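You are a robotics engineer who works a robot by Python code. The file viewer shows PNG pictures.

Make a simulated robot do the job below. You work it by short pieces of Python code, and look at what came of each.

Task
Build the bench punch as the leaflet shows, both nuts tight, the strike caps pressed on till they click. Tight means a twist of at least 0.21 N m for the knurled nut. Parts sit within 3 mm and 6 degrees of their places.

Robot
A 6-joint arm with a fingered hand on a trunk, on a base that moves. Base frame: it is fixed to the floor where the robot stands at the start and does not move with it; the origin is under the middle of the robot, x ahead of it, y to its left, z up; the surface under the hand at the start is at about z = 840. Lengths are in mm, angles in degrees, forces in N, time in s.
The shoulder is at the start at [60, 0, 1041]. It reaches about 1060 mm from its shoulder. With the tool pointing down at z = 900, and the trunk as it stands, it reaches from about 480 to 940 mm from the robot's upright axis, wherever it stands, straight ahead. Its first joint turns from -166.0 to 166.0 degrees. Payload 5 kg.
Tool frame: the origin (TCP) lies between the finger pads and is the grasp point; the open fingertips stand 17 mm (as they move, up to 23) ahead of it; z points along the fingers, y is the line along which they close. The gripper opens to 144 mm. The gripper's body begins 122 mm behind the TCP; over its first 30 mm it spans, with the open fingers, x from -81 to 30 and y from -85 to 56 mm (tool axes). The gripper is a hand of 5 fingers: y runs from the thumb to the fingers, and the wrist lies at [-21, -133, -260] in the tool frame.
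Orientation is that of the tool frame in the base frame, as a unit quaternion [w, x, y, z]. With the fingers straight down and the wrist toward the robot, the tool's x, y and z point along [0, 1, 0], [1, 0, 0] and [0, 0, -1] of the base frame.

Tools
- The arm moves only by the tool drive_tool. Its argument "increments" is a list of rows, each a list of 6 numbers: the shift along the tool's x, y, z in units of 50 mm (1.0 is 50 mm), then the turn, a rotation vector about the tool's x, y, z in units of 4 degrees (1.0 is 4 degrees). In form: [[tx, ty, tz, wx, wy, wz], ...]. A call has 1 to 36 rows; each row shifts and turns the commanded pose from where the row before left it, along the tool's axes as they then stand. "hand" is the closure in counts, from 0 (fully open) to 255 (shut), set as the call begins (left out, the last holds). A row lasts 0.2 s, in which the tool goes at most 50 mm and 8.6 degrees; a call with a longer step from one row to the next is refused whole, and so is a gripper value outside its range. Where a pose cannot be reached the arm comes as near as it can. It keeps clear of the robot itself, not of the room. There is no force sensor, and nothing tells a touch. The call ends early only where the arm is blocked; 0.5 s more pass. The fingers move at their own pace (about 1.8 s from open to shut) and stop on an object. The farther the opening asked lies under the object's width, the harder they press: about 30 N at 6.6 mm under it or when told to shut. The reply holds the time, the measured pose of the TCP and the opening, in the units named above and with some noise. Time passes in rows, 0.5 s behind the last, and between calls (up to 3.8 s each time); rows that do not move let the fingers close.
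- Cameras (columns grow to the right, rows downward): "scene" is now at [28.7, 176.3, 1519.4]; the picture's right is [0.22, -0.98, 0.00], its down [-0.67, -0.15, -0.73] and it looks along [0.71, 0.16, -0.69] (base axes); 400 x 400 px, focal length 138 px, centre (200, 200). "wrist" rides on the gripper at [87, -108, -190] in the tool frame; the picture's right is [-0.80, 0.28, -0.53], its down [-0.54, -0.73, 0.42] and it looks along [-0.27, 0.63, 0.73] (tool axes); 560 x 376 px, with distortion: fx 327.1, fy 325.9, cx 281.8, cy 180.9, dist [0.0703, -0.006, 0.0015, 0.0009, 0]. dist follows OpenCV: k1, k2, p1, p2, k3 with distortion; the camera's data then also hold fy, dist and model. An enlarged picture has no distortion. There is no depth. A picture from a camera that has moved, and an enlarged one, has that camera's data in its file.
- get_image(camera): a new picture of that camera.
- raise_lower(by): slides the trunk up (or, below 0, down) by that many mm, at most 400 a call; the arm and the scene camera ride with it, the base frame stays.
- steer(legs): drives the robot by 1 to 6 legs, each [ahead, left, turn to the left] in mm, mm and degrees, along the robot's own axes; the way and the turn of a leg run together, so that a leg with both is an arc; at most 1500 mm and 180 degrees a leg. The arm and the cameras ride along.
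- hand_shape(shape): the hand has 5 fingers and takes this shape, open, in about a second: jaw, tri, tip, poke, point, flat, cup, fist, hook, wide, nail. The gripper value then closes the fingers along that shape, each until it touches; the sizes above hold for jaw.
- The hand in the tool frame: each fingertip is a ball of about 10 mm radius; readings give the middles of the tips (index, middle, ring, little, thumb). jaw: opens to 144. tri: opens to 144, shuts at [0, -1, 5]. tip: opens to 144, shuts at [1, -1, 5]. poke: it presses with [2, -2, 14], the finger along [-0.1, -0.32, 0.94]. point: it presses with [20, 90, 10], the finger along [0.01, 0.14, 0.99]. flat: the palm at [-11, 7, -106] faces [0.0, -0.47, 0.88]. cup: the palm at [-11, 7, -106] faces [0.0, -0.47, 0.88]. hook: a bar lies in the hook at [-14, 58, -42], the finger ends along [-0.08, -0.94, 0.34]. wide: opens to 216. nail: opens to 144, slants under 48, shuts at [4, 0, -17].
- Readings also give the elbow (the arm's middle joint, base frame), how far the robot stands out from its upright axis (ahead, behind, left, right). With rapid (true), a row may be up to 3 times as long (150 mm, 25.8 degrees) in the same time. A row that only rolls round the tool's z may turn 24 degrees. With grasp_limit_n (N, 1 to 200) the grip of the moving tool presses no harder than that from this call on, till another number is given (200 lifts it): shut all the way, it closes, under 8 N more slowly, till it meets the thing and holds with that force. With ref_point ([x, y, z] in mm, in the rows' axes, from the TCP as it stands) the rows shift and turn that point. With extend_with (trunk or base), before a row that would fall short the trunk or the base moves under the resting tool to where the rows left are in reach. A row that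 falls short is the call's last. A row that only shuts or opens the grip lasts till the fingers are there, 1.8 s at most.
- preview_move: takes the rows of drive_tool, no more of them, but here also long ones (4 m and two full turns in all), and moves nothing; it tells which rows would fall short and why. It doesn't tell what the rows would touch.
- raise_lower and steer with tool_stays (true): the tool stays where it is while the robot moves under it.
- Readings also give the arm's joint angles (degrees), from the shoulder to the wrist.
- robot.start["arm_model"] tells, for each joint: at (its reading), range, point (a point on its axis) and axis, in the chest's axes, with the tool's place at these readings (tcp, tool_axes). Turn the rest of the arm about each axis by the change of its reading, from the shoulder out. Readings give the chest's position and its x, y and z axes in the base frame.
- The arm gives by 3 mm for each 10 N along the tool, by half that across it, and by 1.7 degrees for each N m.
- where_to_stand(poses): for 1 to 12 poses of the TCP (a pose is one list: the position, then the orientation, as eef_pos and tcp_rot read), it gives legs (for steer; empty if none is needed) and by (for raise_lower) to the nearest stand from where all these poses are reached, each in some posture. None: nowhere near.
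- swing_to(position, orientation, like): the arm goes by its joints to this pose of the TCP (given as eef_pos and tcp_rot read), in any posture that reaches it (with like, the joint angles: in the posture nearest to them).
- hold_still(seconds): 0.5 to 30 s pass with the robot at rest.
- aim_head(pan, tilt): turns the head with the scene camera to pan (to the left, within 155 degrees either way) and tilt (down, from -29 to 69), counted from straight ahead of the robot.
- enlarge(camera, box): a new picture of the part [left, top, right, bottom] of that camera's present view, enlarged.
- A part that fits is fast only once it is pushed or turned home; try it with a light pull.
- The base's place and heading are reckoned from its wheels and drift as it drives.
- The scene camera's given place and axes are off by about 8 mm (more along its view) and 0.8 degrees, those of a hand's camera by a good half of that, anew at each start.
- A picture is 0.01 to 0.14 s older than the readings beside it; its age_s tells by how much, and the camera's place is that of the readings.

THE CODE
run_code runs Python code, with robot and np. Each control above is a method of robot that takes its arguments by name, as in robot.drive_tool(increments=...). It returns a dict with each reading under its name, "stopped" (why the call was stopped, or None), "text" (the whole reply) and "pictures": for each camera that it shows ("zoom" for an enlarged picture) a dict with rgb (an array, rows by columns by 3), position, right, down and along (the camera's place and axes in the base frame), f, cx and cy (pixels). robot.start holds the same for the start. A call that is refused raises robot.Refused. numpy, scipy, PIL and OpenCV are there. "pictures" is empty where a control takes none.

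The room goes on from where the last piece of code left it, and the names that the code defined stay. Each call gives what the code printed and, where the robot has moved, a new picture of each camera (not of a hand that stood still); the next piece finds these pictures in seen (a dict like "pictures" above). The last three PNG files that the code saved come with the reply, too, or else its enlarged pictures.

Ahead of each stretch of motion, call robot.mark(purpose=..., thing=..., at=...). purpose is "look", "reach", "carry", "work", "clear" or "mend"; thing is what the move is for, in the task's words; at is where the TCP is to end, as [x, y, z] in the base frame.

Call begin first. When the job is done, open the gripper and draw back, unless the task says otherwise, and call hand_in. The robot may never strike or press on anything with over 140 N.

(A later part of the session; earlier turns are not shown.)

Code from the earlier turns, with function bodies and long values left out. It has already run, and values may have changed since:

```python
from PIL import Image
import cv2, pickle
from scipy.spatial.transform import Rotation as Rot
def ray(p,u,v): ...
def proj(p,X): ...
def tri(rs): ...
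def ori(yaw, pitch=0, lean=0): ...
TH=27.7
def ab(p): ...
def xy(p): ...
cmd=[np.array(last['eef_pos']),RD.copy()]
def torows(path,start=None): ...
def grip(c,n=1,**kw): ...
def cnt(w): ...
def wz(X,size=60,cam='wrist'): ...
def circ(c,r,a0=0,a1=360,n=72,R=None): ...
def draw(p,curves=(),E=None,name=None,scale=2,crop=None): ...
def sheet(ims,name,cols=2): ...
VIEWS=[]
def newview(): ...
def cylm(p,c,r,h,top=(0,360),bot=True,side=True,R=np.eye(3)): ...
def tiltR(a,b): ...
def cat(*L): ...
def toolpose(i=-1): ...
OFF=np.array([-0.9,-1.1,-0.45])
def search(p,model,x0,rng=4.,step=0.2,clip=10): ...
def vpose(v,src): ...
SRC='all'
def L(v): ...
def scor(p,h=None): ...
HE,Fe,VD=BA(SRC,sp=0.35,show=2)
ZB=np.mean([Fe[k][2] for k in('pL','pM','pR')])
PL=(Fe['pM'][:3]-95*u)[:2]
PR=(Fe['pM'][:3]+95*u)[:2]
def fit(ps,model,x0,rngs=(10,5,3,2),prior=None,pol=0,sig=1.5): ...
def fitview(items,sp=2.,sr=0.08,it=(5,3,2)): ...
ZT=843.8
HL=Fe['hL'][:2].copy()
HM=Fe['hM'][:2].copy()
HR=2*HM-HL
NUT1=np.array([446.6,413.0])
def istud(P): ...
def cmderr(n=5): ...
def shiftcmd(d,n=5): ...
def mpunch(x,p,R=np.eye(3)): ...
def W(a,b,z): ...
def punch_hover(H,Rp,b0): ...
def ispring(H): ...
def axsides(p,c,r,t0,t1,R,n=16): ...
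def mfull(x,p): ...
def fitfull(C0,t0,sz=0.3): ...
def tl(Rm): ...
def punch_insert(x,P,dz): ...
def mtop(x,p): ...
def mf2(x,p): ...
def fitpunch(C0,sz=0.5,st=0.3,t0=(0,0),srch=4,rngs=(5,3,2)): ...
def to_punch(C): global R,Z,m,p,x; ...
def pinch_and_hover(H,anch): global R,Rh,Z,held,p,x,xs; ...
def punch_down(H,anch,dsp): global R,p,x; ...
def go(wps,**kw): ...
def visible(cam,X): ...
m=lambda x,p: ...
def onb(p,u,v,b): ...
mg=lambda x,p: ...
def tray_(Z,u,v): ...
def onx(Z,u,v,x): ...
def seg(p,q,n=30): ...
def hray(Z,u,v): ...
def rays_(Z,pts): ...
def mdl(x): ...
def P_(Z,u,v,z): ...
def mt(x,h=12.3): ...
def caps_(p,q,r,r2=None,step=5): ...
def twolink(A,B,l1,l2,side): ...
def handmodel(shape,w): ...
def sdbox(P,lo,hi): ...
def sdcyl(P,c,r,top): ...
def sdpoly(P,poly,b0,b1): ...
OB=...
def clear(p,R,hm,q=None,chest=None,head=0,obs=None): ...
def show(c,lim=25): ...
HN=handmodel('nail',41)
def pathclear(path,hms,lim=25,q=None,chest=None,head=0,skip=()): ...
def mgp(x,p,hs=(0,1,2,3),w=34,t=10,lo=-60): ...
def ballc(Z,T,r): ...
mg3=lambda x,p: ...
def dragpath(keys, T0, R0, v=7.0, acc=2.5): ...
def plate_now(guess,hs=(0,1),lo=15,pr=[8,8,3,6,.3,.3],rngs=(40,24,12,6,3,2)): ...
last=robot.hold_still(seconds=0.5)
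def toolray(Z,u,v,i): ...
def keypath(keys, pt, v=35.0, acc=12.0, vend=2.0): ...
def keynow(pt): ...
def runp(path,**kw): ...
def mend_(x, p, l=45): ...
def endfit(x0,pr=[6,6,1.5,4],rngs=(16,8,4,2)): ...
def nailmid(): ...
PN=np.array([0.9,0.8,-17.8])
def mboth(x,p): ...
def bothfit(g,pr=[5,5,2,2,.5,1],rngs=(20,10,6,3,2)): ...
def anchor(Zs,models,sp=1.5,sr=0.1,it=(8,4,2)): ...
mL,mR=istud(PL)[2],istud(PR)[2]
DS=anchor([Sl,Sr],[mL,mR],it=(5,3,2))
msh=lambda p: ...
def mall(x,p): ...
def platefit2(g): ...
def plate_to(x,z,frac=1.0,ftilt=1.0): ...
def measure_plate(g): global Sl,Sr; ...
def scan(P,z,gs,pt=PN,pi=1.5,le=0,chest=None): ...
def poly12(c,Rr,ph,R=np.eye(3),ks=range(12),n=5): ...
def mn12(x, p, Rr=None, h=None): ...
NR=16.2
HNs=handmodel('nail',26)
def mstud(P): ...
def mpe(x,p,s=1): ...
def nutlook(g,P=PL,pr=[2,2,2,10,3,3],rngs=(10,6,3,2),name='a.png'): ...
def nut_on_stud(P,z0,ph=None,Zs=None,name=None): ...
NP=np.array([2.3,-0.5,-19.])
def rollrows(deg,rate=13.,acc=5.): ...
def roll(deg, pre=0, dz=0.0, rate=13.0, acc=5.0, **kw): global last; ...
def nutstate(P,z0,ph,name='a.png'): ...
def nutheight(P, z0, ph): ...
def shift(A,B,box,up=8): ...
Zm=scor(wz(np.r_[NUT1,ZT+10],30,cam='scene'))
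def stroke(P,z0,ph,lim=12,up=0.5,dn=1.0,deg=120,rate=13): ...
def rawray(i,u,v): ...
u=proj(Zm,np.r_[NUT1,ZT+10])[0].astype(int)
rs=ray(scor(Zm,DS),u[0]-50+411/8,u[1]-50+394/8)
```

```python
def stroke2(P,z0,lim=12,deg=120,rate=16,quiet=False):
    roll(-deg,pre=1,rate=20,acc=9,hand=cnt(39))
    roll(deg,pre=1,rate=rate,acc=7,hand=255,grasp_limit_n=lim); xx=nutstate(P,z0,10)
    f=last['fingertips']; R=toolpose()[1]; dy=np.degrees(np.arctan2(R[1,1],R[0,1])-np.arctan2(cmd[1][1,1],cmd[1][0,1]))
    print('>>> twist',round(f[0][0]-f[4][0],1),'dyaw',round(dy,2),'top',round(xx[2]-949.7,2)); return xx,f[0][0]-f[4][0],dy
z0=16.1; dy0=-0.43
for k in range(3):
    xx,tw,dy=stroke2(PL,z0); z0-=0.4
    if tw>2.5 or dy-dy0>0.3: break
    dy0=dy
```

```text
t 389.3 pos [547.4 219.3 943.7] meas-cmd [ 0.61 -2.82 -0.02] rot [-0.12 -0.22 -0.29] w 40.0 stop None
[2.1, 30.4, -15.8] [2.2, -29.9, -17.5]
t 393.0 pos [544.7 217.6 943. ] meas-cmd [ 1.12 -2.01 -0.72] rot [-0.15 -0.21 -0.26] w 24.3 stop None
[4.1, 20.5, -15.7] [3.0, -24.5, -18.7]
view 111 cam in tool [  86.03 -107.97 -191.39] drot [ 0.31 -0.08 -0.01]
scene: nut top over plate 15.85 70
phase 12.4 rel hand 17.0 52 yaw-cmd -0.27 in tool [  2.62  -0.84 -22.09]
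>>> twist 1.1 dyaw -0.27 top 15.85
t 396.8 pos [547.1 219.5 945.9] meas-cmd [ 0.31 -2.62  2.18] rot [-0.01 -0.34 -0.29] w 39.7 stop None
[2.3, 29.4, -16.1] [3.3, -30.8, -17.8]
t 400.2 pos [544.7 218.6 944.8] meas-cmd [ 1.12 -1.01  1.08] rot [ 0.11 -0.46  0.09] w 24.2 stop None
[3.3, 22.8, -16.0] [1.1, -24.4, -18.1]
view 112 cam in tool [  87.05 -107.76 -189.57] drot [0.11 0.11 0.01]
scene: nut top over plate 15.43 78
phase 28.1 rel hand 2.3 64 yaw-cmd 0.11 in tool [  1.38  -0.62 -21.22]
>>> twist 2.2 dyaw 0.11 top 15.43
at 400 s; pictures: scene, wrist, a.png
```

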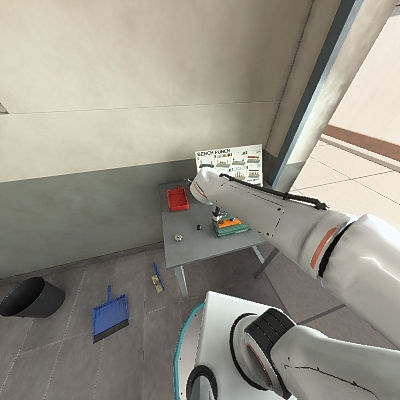

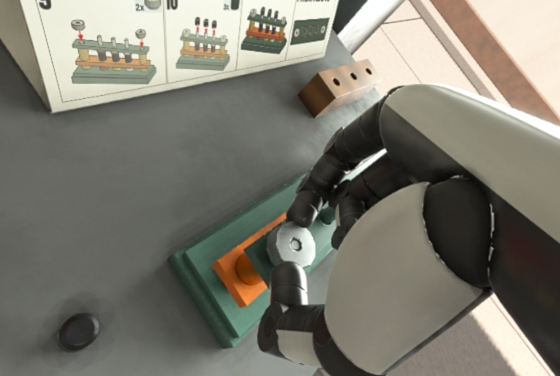

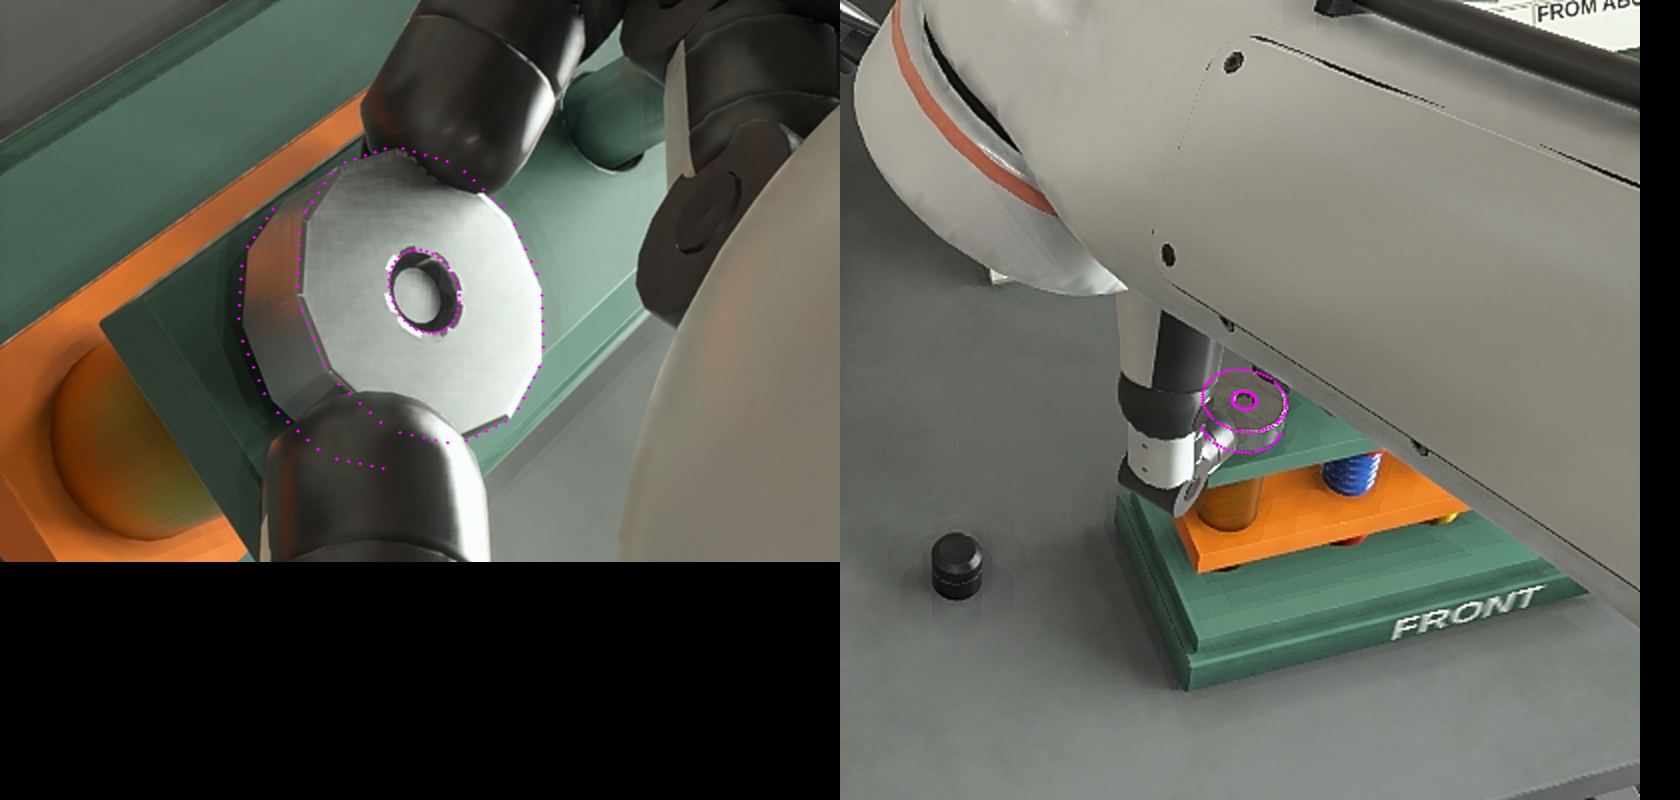

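```python
robot.mark(purpose='work',thing='knurled nut (left): tighten',at=L(cmd[0]))
A=scor(scor(wz(np.r_[PL,969],40,cam='scene')),DS)
roll(-40,pre=1,rate=17,acc=8,hand=cnt(39)); xa=nutstate(PL,15.3,28,'b.png')
roll(40,pre=1,rate=6,acc=3,hand=255,grasp_limit_n=20); xx=nutstate(PL,15.3,28)
B=scor(scor(wz(np.r_[PL,969],40,cam='scene')),DS); print(shift(A,B,(150,290,260,350)))
```

```text
t 402.5 pos [546.7 215.8 943.6] meas-cmd [ 1.51 -3.76 -0.12] rot [-0.08 -0.09 -0.51] w 40.5 stop None
[2.8, 30.5, -16.2] [1.9, -31.2, -18.2]
view 113 cam in tool [  88.16 -109.99 -190.68] drot [ 0.08  0.01 -0.  ]
scene: nut top over plate 16.52 34
phase 28.3 rel hand 23.1 50 yaw-cmd -0.51 in tool [  3.2   -0.77 -22.53]
t 405.7 pos [545.  216.  945.6] meas-cmd [ 1.42 -3.61  1.88] rot [ 0.16 -0.3   0.4 ] w 23.8 stop None
[5.5, 21.2, -15.9] [-0.5, -24.4, -18.7]
view 114 cam in tool [  87.81 -110.55 -189.45] drot [0.11 0.06 0.01]
scene: nut top over plate 15.06 76
phase 18.9 rel hand 22.8 58 yaw-cmd 0.42 in tool [  2.92  -0.98 -20.47]
(array([-0.72, -0.32], dtype=float32), 0.998)
at 406 s; pictures: scene, wrist, b.png, a.png
```

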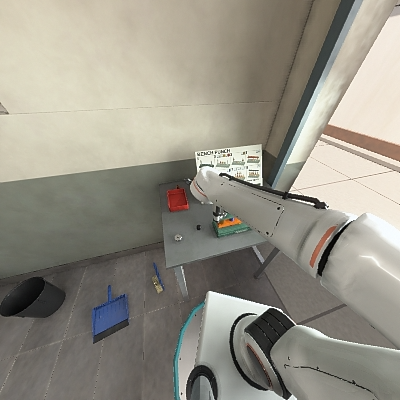

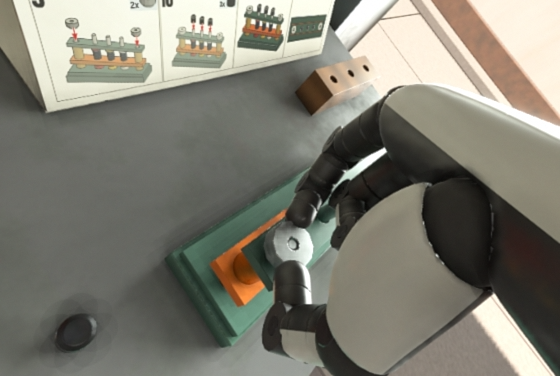

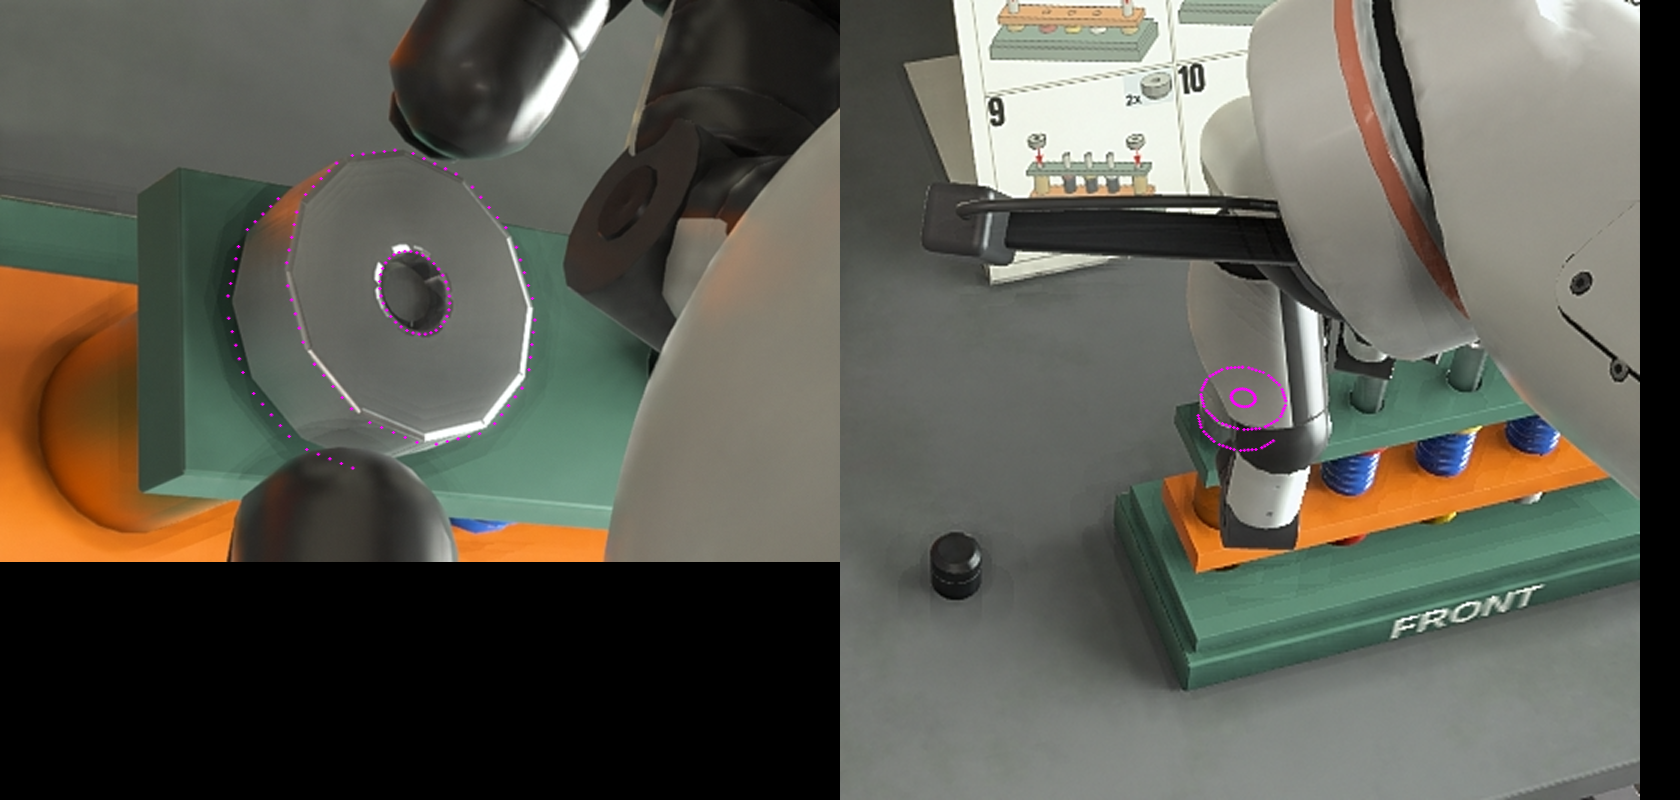

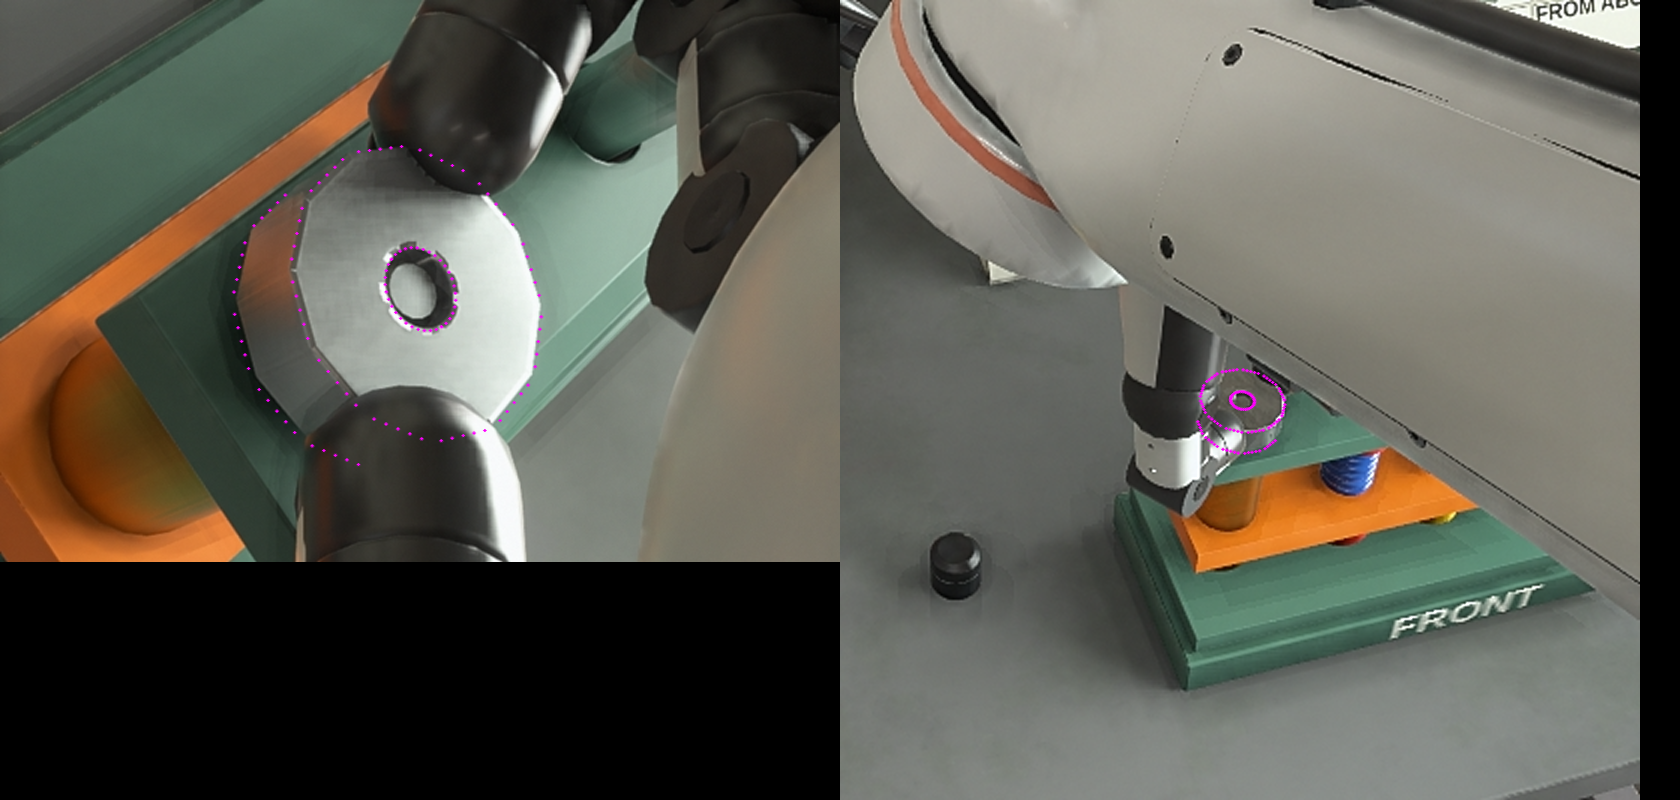

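```python
NUT1=np.array([445.2,412.2]); OB['nutL']=lambda P:sdcyl(P,ab(PL),16.3,965)
Zm=scor(scor(wz(np.r_[NUT1,ZT+10],30,cam='scene')),DS); best=None
for ph_ in (0,7.5,15,22.5):
    y,i=fit(Zm,lambda y,p:mn12([*y[:2],ZT+15.3,y[2],0,0],p,NR,11.4),[*NUT1,ph_],rngs=(4,3,2),prior=[2,2,20]); print(y,i['inl'])
    if best is None or i['inl']>best[1]['inl']: best=(y,i)
y=best[0]; gs=[(y[2]+15+30*k)-TH for k in range(-3,3)]; print(np.round(gs,1))
print(cmderr(4))
```

```text
[444.72 411.58  -4.49] 99
[444.73 411.55   7.4 ] 98
[444.77 411.54  19.8 ] 99
[444.73 411.55  22.47] 100
[-80.2 -50.2 -20.2   9.8  39.8  69.8]
[[ 1.96 -1.05  0.29]
 [ 2.06 -0.02  1.28]
 [ 1.48 -2.11  0.79]
 [ 1.4  -1.41  2.02]]
[ 1.72 -1.15  1.09]
at 406 s; pictures: 1078_zoom.png
```

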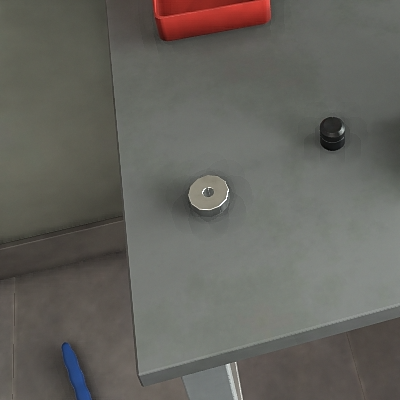

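```python
shiftcmd(np.array([1.2,-0.8,0]),4); cmd[1]=Rot.from_euler('z',-0.35,degrees=True).as_matrix()@cmd[1]
NUT1=np.array([444.9,411.8]); n1=ab(NUT1); k0=keynow(PN); print(k0)
keys=[k0,k0+[0,1,24,1,0,0],[588,30,975,-45,1,0],[n1[0],n1[1]-12,905,-24,1.3,0],[n1[0],n1[1],ZT+10+22,-20,1.3,0]]
path=keypath(keys,PN,v=45,acc=11); pathclear(path[2:],[HN],25)
robot.mark(purpose='clear',thing='knurled nut (left)',at=L(cmd[0]+[0,0,24]))
path=[(cmd[0].copy(),cmd[1].copy())]+path
robot.mark(purpose='reach',thing='second knurled nut',at=L(path[-1][0]-[0,0,22]))
runp(path,hand=cnt(42)); newview(); print(last['fingertips'][0],last['fingertips'][4],last['width'])
Z=wz(np.r_[NUT1,ZT+12],55); Zn=scor(scor(wz(np.r_[NUT1,ZT+10],40,cam='scene')),DS); best=None
for ph_ in (0,7.5,15,22.5):
    g=search(Z,mn12,[*NUT1,ZT+15.5,ph_,0,0],3); y,i=fit(Z,lambda y,p:mn12([*y[:2],ZT+15.5,y[2],0,0],p,NR,11.4),[*g[:2],ph_],rngs=(10,6,3,2),prior=[2,2,20]); print(y,i['inl'])
    if best is None or i['inl']>best[1]['inl']: best=(y,i)
y=best[0]; xx=[*y[:2],ZT+15.5,y[2],0,0]; sheet([draw(Z,[mn12(xx,Z,NR,11.4)],scale=1.5),draw(Zn,[mn12(xx,Zn,NR,11.4)],scale=2)],'a.png'); print(toolpose()[0]-cmd[0]-OFF)
Zp=scor(scor(wz(np.r_[HM,950],60,cam='scene')),DS); Image.fromarray(Zp['rgb']).resize((1000,1000),Image.LANCZOS).save('b.png')
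```

```text
[585.23 -59.79 961.52 -62.35  -0.    -0.  ]
rows 9 ik err 0.0 q end [-65.  -9. 132. -62.  52.  75.] {'bench': (20.9, 'itip', 8), 'asm': (13.7, 'itip', 0), 'nutL': (7.7, 'itip', 0)}
t 409.8 pos [444.7 409.7 858.1] meas-cmd [ 0.07 -1.16  0.11] rot [ 0.01 -0.24 -0.16] w 42.3 stop None
view 115 cam in tool [  87.59 -109.19 -190.74] drot [-0.01  0.17  0.07]
[2.8, 31.8, -15.7] [2.0, -33.2, -18.4] 42.3
[445.66 411.32  -0.57] 59
[445.69 411.39  18.81] 59
[445.68 411.41  24.54] 64
[445.68 411.42  24.22] 67
[0.09 0.06 0.48]
at 410 s; pictures: scene, wrist, a.png, b.png
```

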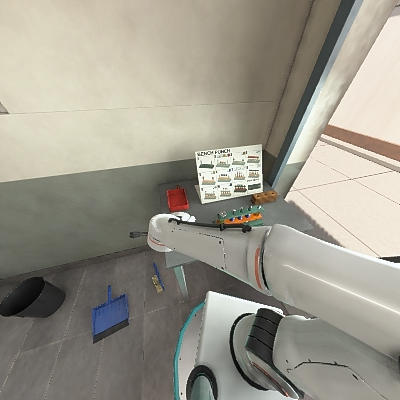

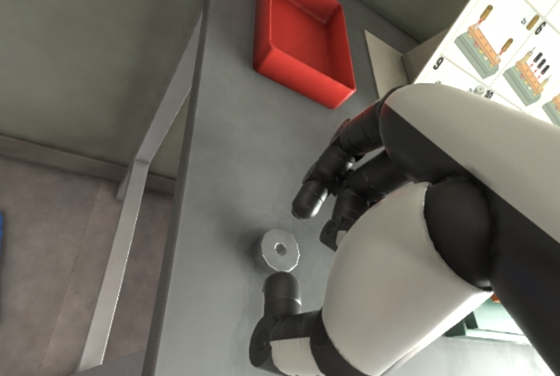

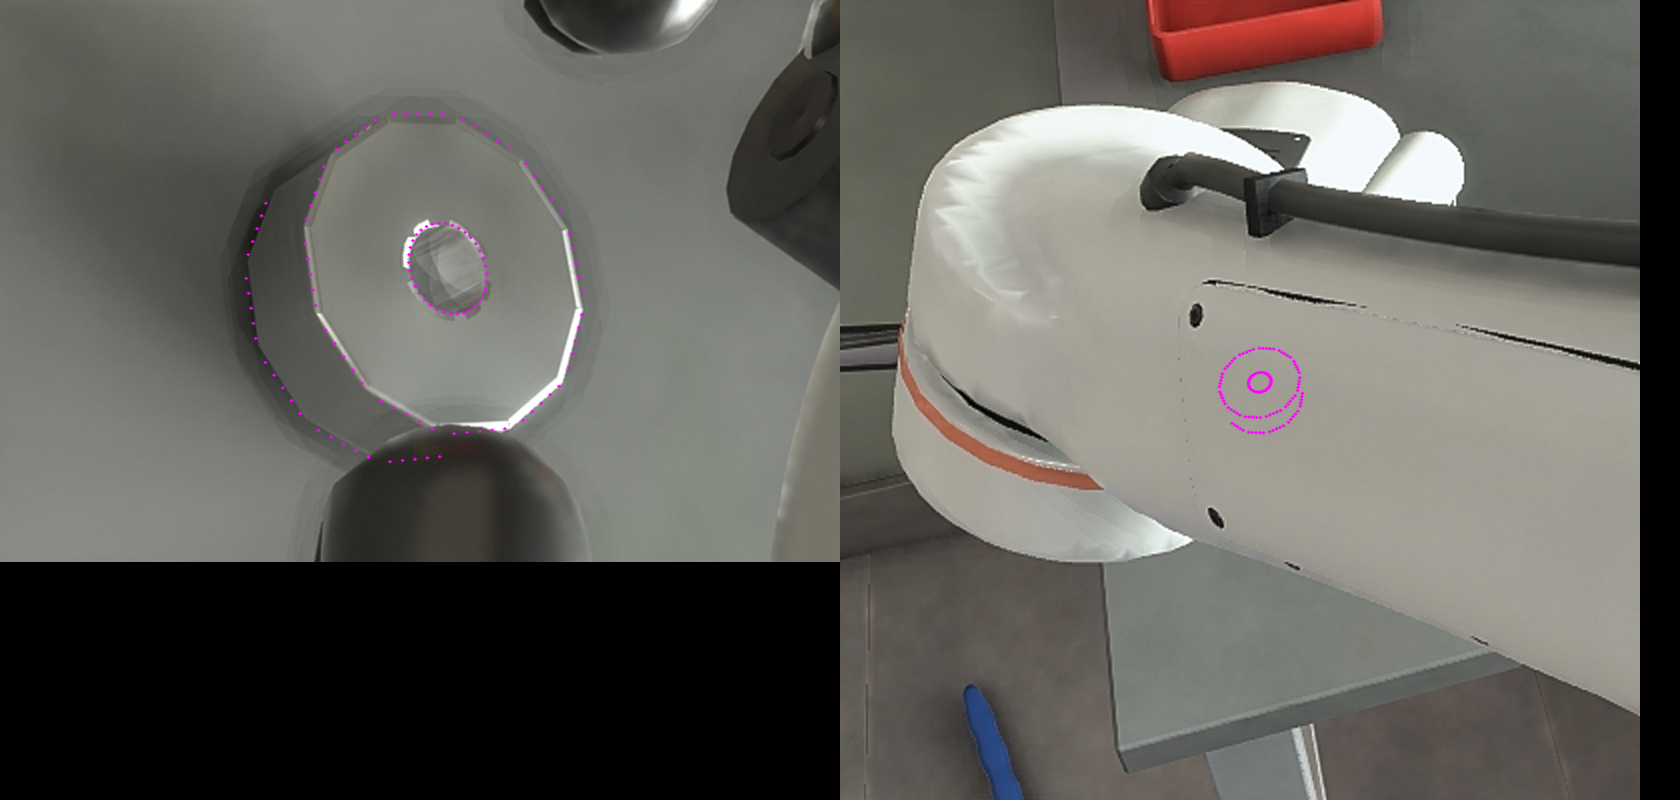

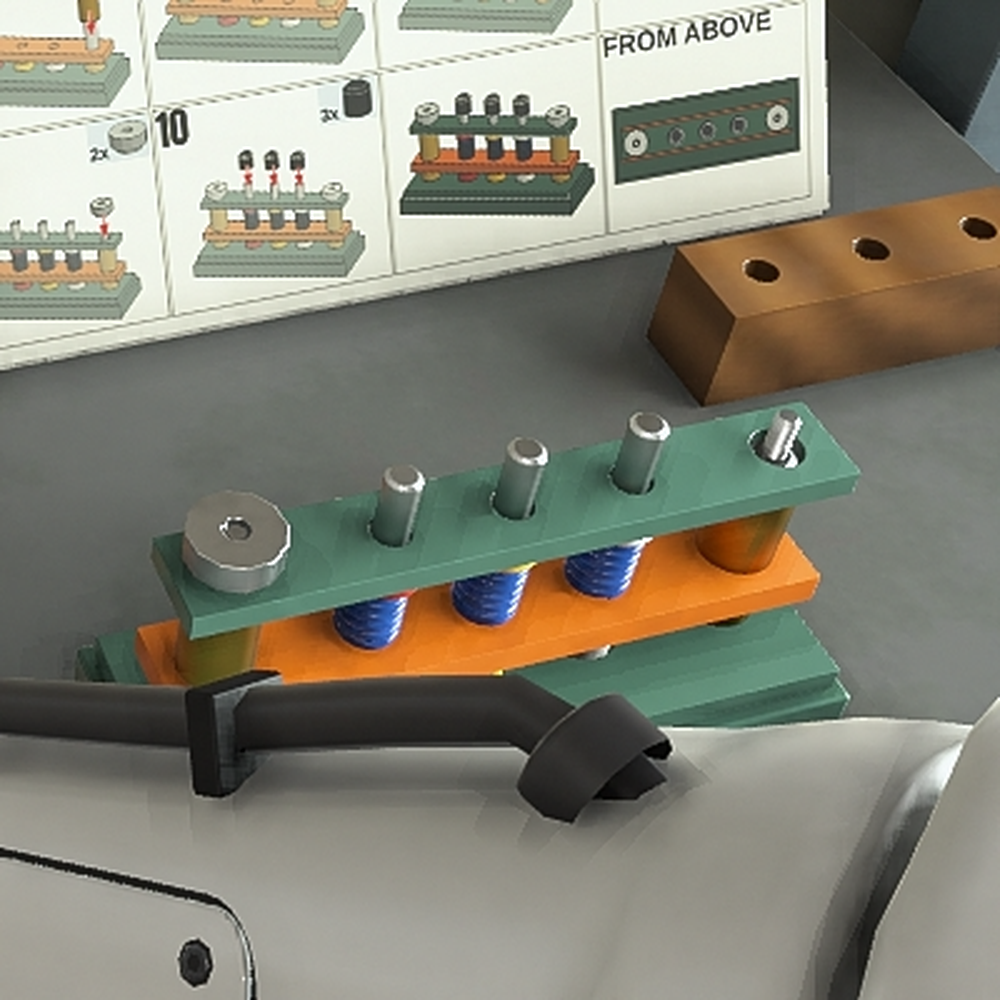

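```python
R2=ori(9.3,1.0,0); p,R=toolpose(); PNg=np.array([2.4,-0.3,-17.8]); tgt=np.r_[y[:2]-[0.3,-0.1],ZT+9.6]; pe=cmd[0]+(tgt-R2@PNg)-p; print(pe-cmd[0])
go([(pe+[0,0,10],R2,12,5),(pe,R2,4)]); grip(255,1,grasp_limit_n=10); print(last['fingertips'][0],last['fingertips'][4],last['width'])
hN=np.array([2.6,-0.6,-24.0]); k0=keynow(hN); pr_=ab(PR)
keys=[k0,k0+[0,-1,25,1,0,0],[600,90,950,-6,1,0],[610,-20,1015,14,0.7,0],[598,-170,1018,45,0.3,0],[pr_[0]+0.5,pr_[1]+0.5,986,63,0,0]]
path=keypath(keys,hN,v=45,acc=10); pathclear(path[2:],[HNs],25)
robot.mark(purpose='carry',thing='second knurled nut (onto the right stud)',at=L(path[-1][0]-[0,0,16]))
runp(path); newview(); print(last['fingertips'][0],last['fingertips'][4],last['width'])
p,R=toolpose(); g=np.r_[p+R@hN,24.3+63+TH-9.3,0,0]
Z=wz(g[:3]-[0,0,12],75); Zn=scor(scor(wz(g[:3],40,cam='scene')),DS)
sheet([draw(Z,[mn12(g,Z),mstud(PR)(Z)],scale=1.5),draw(Zn,[mn12(g,Zn),mR(Zn)],scale=2)],'a.png')
```

```text
[  2.55  -0.57 -22.41]
t 411.0 pos [448.1 408.1 836.6] meas-cmd [ 0.92 -2.19  1.02] rot [-0.13 -0.39  0.1 ] w 42.3 stop None
t 412.5 pos [448.2 408.2 836.5] meas-cmd [ 1.02 -2.09  0.92] rot [-0.13 -0.39  0.1 ] w 24.4 stop None
[4.5, 20.7, -15.5] [2.7, -25.2, -18.0] 24.4
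rows 15 ik err 0.0 q end [  15.   11.   94.    2.  106. -145.] {'asm': (10.5, 'itip', 12)}
t 417.2 pos [634.3  52.3 962.7] meas-cmd [-0.48 -0.43  0.7 ] rot [ 0.   -0.11 -0.24] w 23.9 stop None
view 116 cam in tool [  89.7  -109.98 -190.58] drot [-0.1  -0.   -0.06]
[4.5, 20.7, -15.5] [2.7, -25.2, -18.0] 23.9
at 417 s; pictures: scene, wrist, a.png
```

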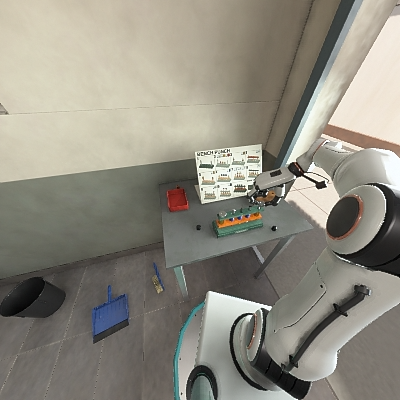

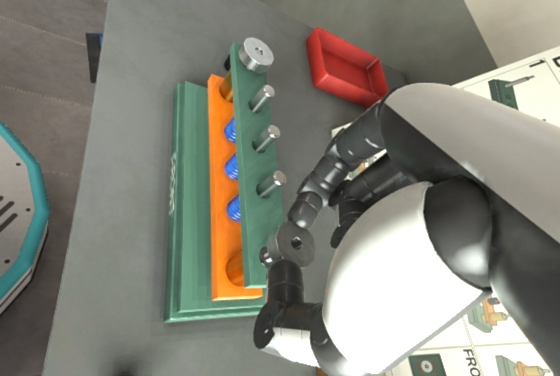

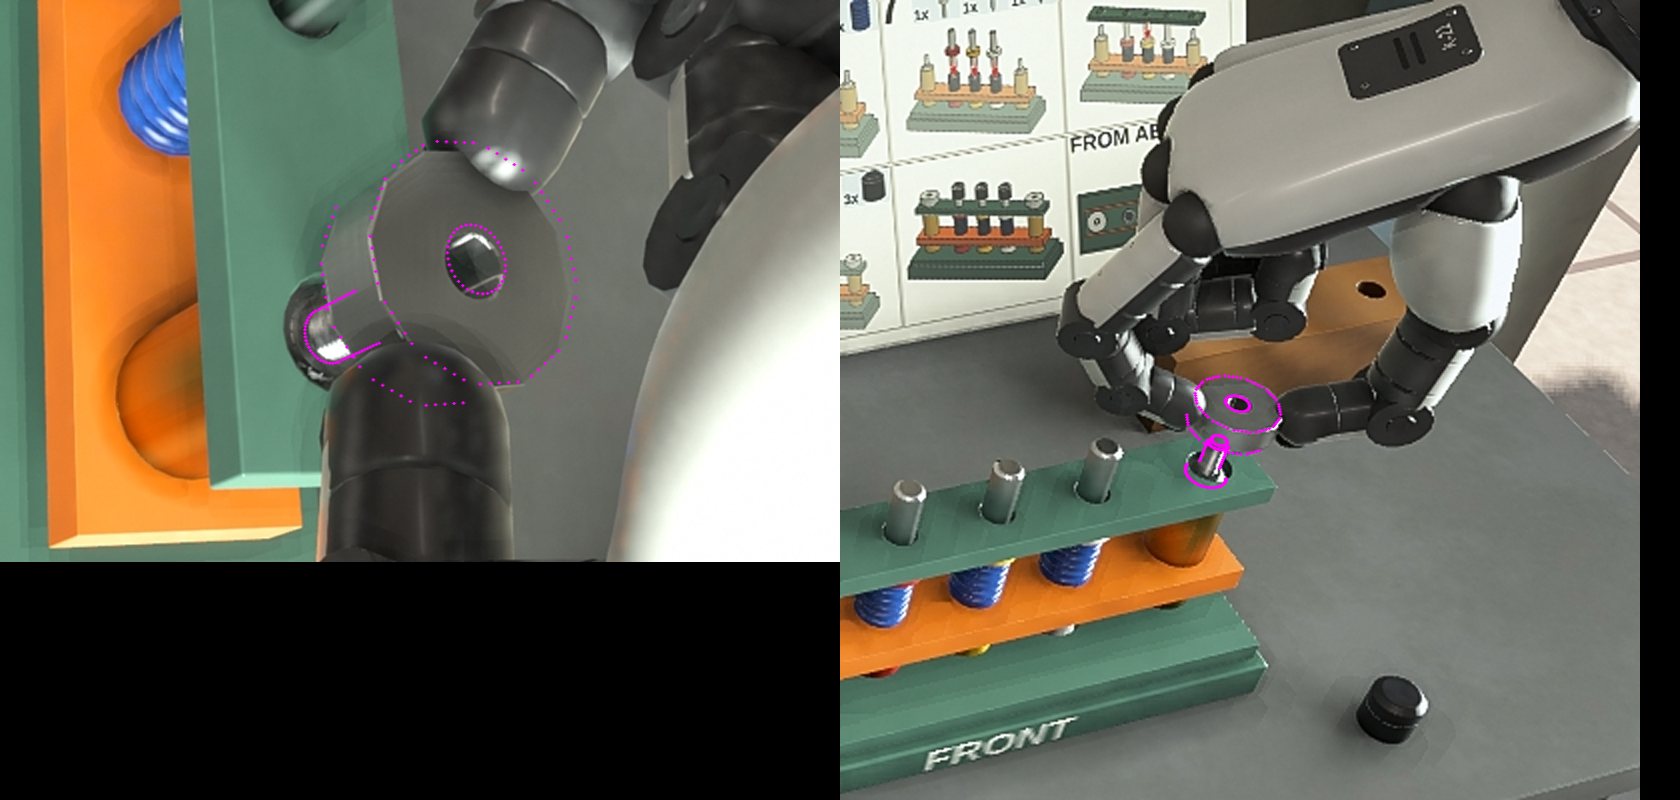

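```python
NH=11.4
ims=fitview([(np.r_[PR,ZB+78],40,mstud(PR)),(np.r_[PL,965],45,lambda p:mn12([*PL,949.7+15.15,18.9,0,0],p))],it=(10,5,3,2),sp=0.8)
p,R=toolpose(); g[:3]=p+R@hN; Z=wz(g[:3],50)
xR,i=fit([Z,Zn],mn12,g,rngs=(10,6,3,2),prior=[2,2,2,6,4,4]); print(xR,i['inl'],i['med'],'in tool',R.T@(xR[:3]-p))
bot=xR[:3]-15*tiltR(xR[4],xR[5])[:,2]; print('bottom-stud',ab(bot-np.r_[PR,ZB+90.75]))
mpt=lambda x,p:cat(circ(np.array(x[:3]),4.5,n=40),cylm(p,np.array(x[:3])-[0,0,1.5],6,20,top=(-90,90)))
TOPS={}
for nm,H in (('L',HL),('M',HM),('R',HR)):
    Zt=wz(np.r_[H,968],45); x,i=fit([Zt,Zn],mpt,[*H,975],rngs=(6,4,2),prior=[2,2,2]); TOPS[nm]=x; print(nm,ab(x-np.r_[H,0]),i['inl']); ims.append(draw(Zt,[mpt(x,Zt)],scale=1))
sheet(ims+[draw(Z,[mn12(xR,Z)],scale=1)],'a.png')
```

```text
view fit [ 0.    0.02 -0.02 -0.37 -0.66 -0.01] inl 86 145
[630.11  49.12 986.3  108.16  -1.65   4.1 ] 123 0.6945939156018518 in tool [  2.85  -1.58 -24.  ]
bottom-stud [-3.87 -1.05  6.85]
L [ -0.66  -0.62 974.62] 200
M [ -0.42  -0.25 974.7 ] 187
R [ -0.21  -0.22 974.7 ] 202
at 417 s; pictures: a.png
```

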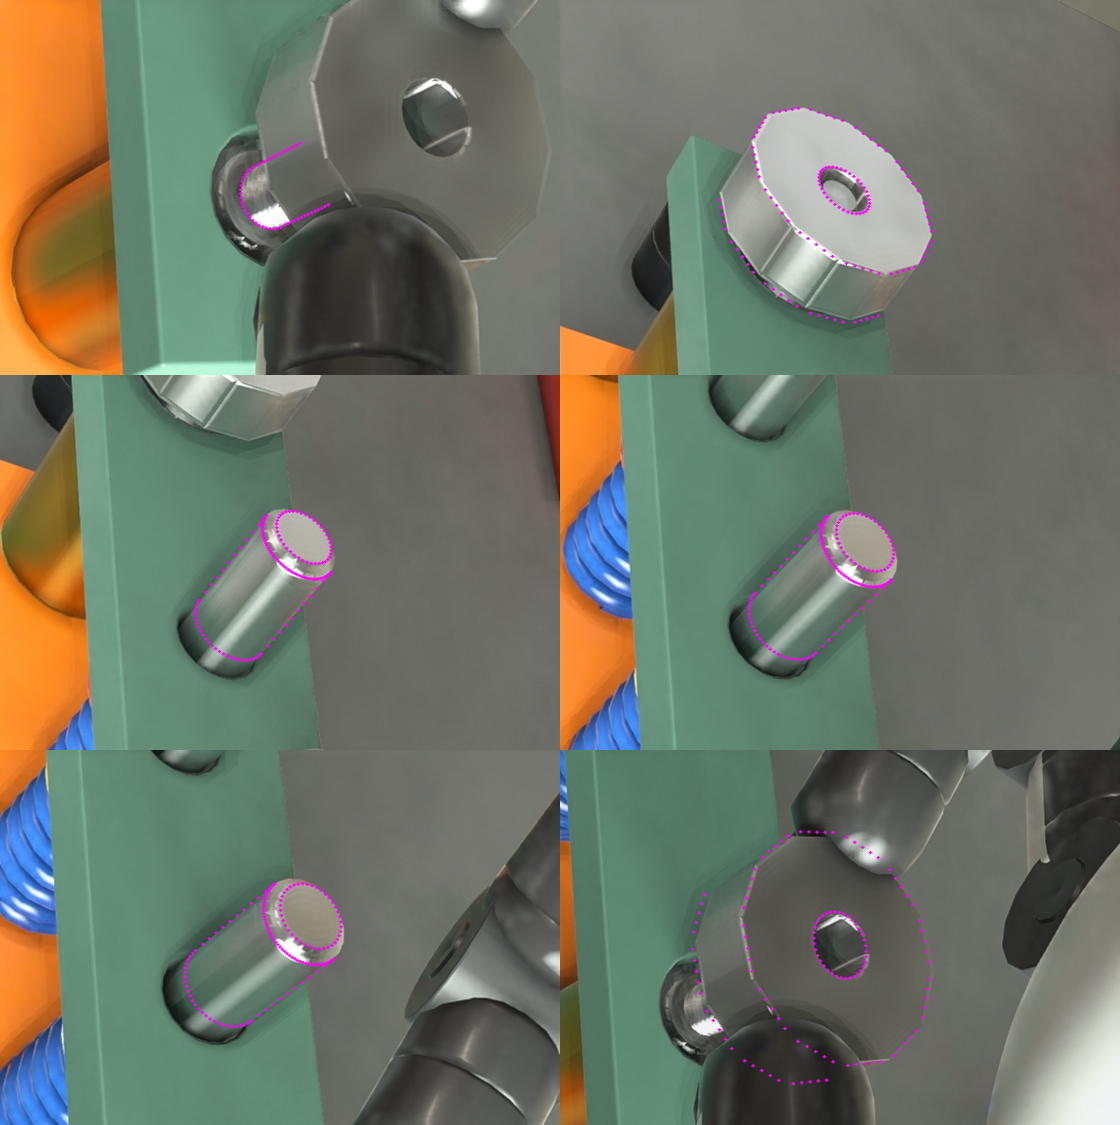

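```python
Zl=wz(np.r_[PL,962],45); x,i=fit(Zl,lambda x,p:mn12([*x[:2],949.7+15.15,x[2],0,0],p,x[3],x[4]),[*PL,18.9,16.2,10.5],rngs=(6,3,2)); print(x,i['inl'],i['med'])
NR,NH=float(x[3]),float(x[4])
xR,i=fit([Z,Zn],mn12,np.r_[xR[:4],0,0],rngs=(8,5,3,2),prior=[2,2,2,6,4,4]); print(xR,i['inl'],i['med'],'in tool',R.T@(xR[:3]-p))
bot=xR[:3]-15*tiltR(xR[4],xR[5])[:,2]; print('bottom-stud',ab(bot-np.r_[PR,ZB+90.75]))
sheet([draw(Z,[mn12(xR,Z)],scale=1.5),draw(Zn,[mn12(xR,Zn),mR(Zn)],scale=2)],'a.png')
```

```text
[544.46 220.15  19.04  16.02  11.03] 100 0.21776515278113867
[630.37  49.22 985.96 107.52  -0.92   3.92] 133 0.7310012273987728 in tool [  2.59  -1.49 -23.67]
bottom-stud [-3.47 -0.94  6.51]
at 417 s; pictures: a.png
```

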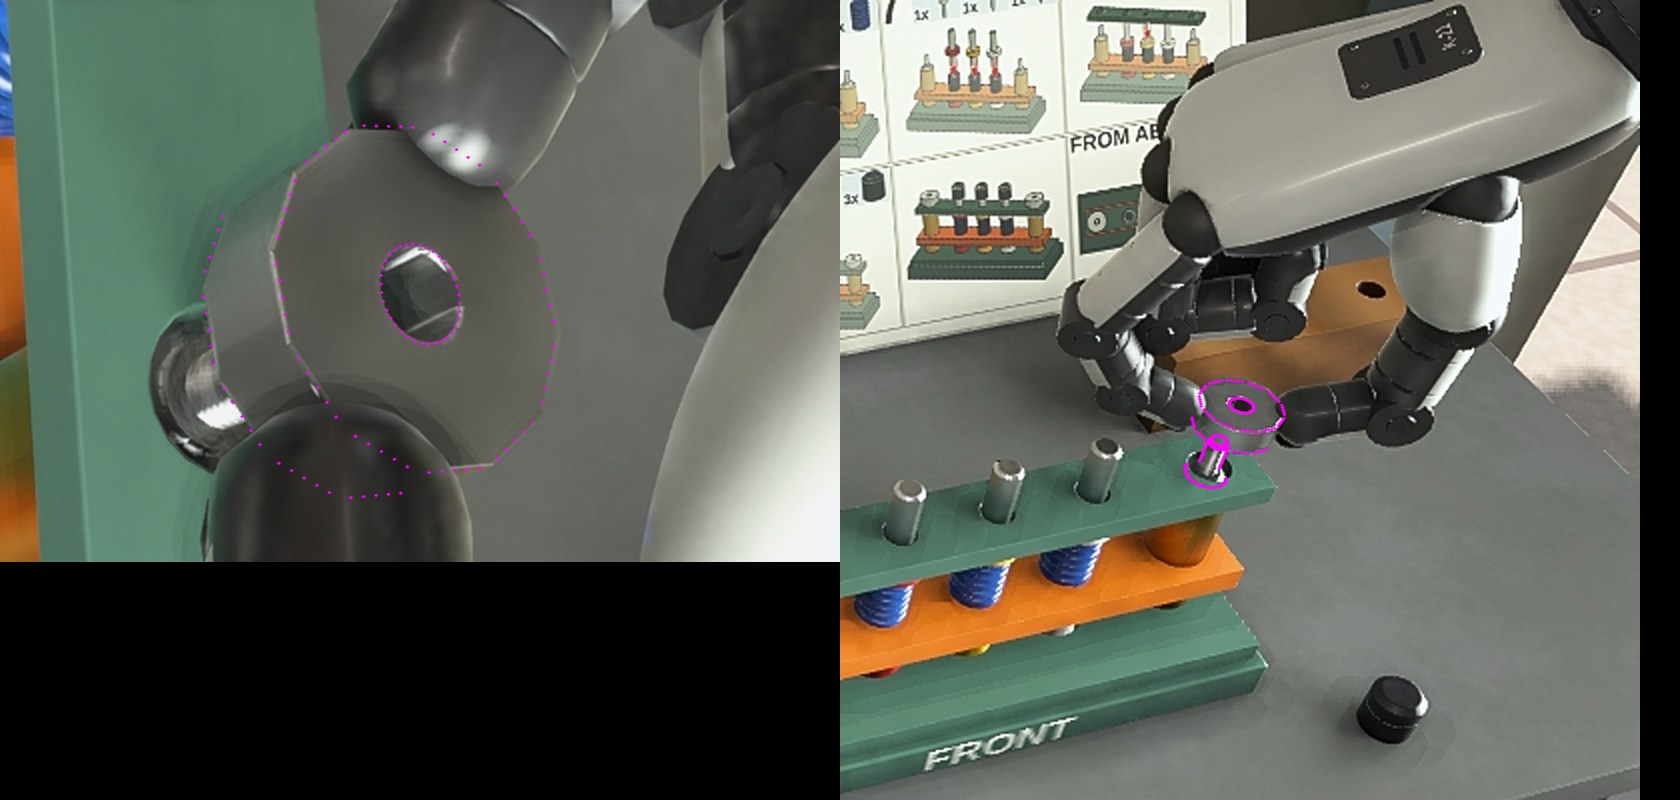

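```python
hN=R.T@(xR[:3]-p); top_off=np.r_[PR,0]-np.r_[xR[:2],0]; lean_off=np.r_[(xR[:3]-bot)[:2],0]
c0=cmd[0].copy(); z0=xR[2]
wp=lambda z,f:(c0+top_off+f*lean_off+[0,0,z-z0],None)
go([(*wp(982.5,0.6),2.5,0),(*wp(978,0.6),1.7,0),(*wp(974.5,0.3),1.7)]); newview(); print(last['fingertips'][0],last['fingertips'][4],last['width'])
p,R=toolpose(); xR2=nutlook(np.r_[p+R@hN,xR[3],0,1],P=PR)
```

```text
t 419.0 pos [636.9  55.6 951.9] meas-cmd [0.2  0.6  1.36] rot [ 0.   -0.11 -0.24] w 23.9 stop None
view 117 cam in tool [  88.5  -109.59 -188.68] drot [-0.09  0.1   0.12]
[4.5, 20.7, -15.5] [2.7, -25.2, -18.0] 23.9
nut [ 2.06  0.88 24.16] phase 17.4 [-1.77  3.37] 139 0.56 in tool [  2.43  -1.21 -23.27] defl [0.03 0.45 0.5 ]
at 419 s; pictures: scene, wrist, a.png
```

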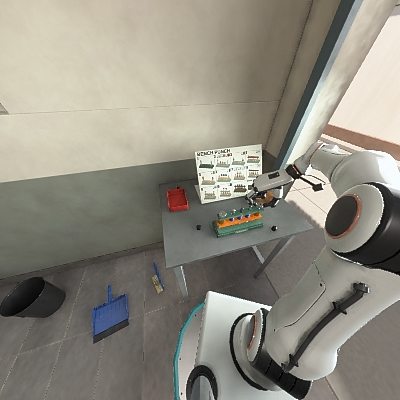

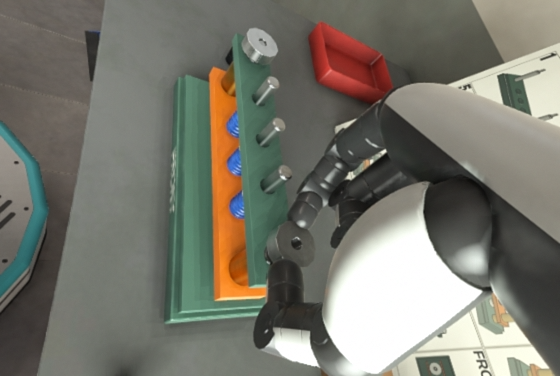

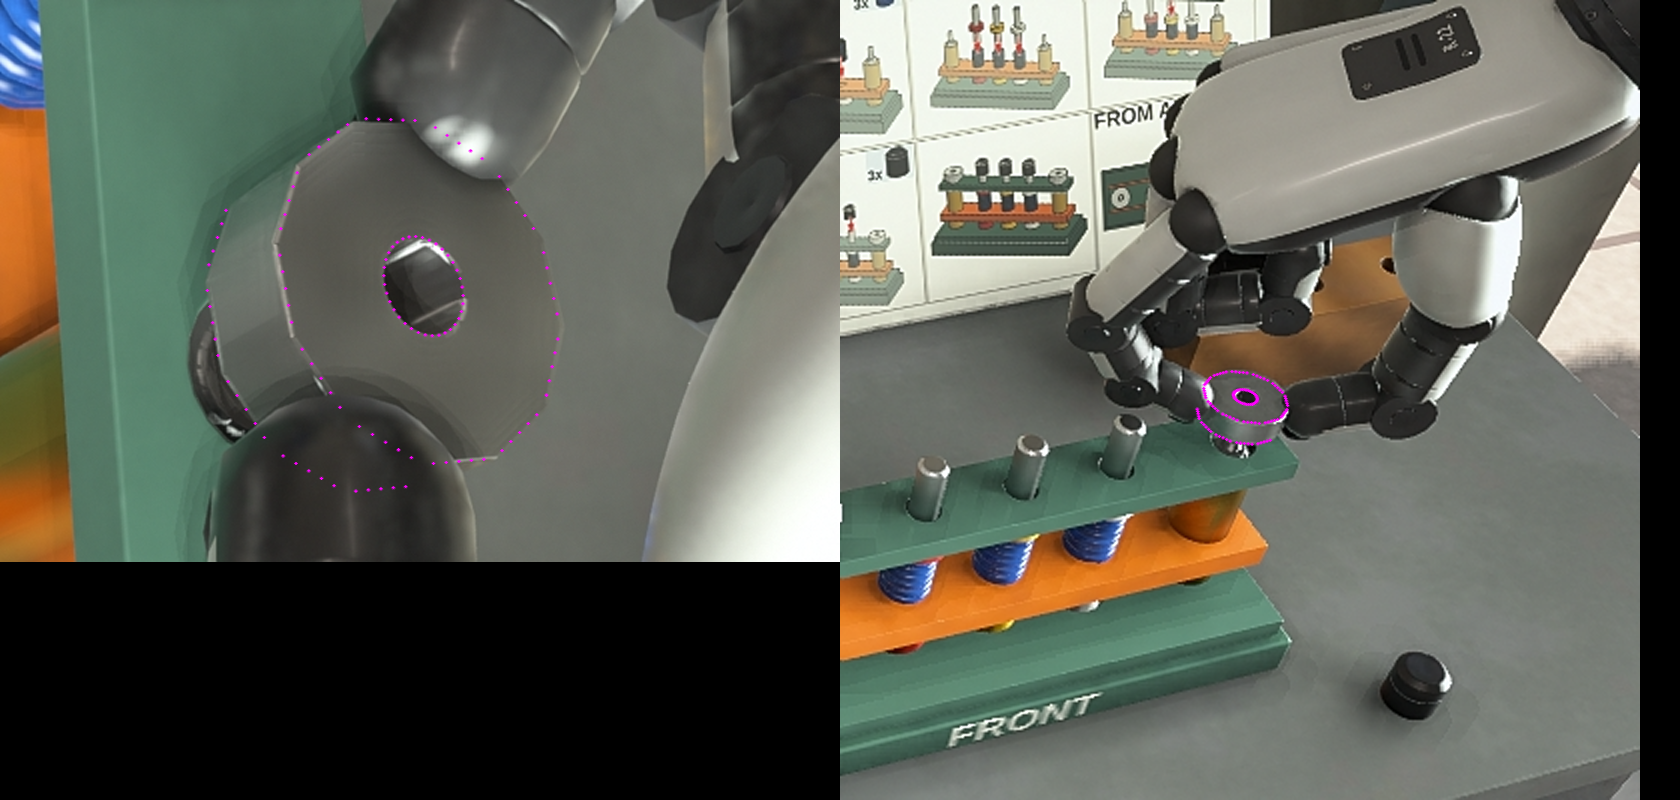

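```python
go([(cmd[0]+xy((-0.9,-0.4,-5.4)),None,1.7)]); newview()
p,R=toolpose(); xR3=nutlook(np.r_[p+R@hN,xR2[3],0,1],P=PR,name='b.png'); print(keynow(NP))
path=[(cmd[0]+cmd[1]@NP-ori(TH+g_,0,0)@NP,ori(TH+g_,0,0)) for g_ in np.linspace(63,-63,17)]; pathclear(path,[handmodel('nail',39)],20); print(robot.preview_move(increments=torows(path))['text'][:100])
```

```text
t 420.1 pos [636.9  54.1 946.2] meas-cmd [ 0.82 -0.13  1.06] rot [ 0.   -0.11 -0.24] w 24.5 stop None
view 118 cam in tool [  87.8  -109.5  -189.78] drot [-0.14  0.12  0.06]
nut [ 1.54 -0.07 18.86] phase 17.2 [-0.38  2.36] 142 0.56 in tool [  2.38  -1.12 -23.23] defl [0.56 0.04 0.64]
[ 586.12 -247.07  964.14   63.     -0.     -0.  ]
rows 17 ik err 0.0 q end [ -9. -14. 123. -49.  56.  48.] {'asm': (1.2, 'itip', 0)}
every row is in reach
fingertips at the last pose, as now bent (base frame): [[652.0, 43.0, 963.0],
at 420 s; pictures: scene, wrist, b.png
```

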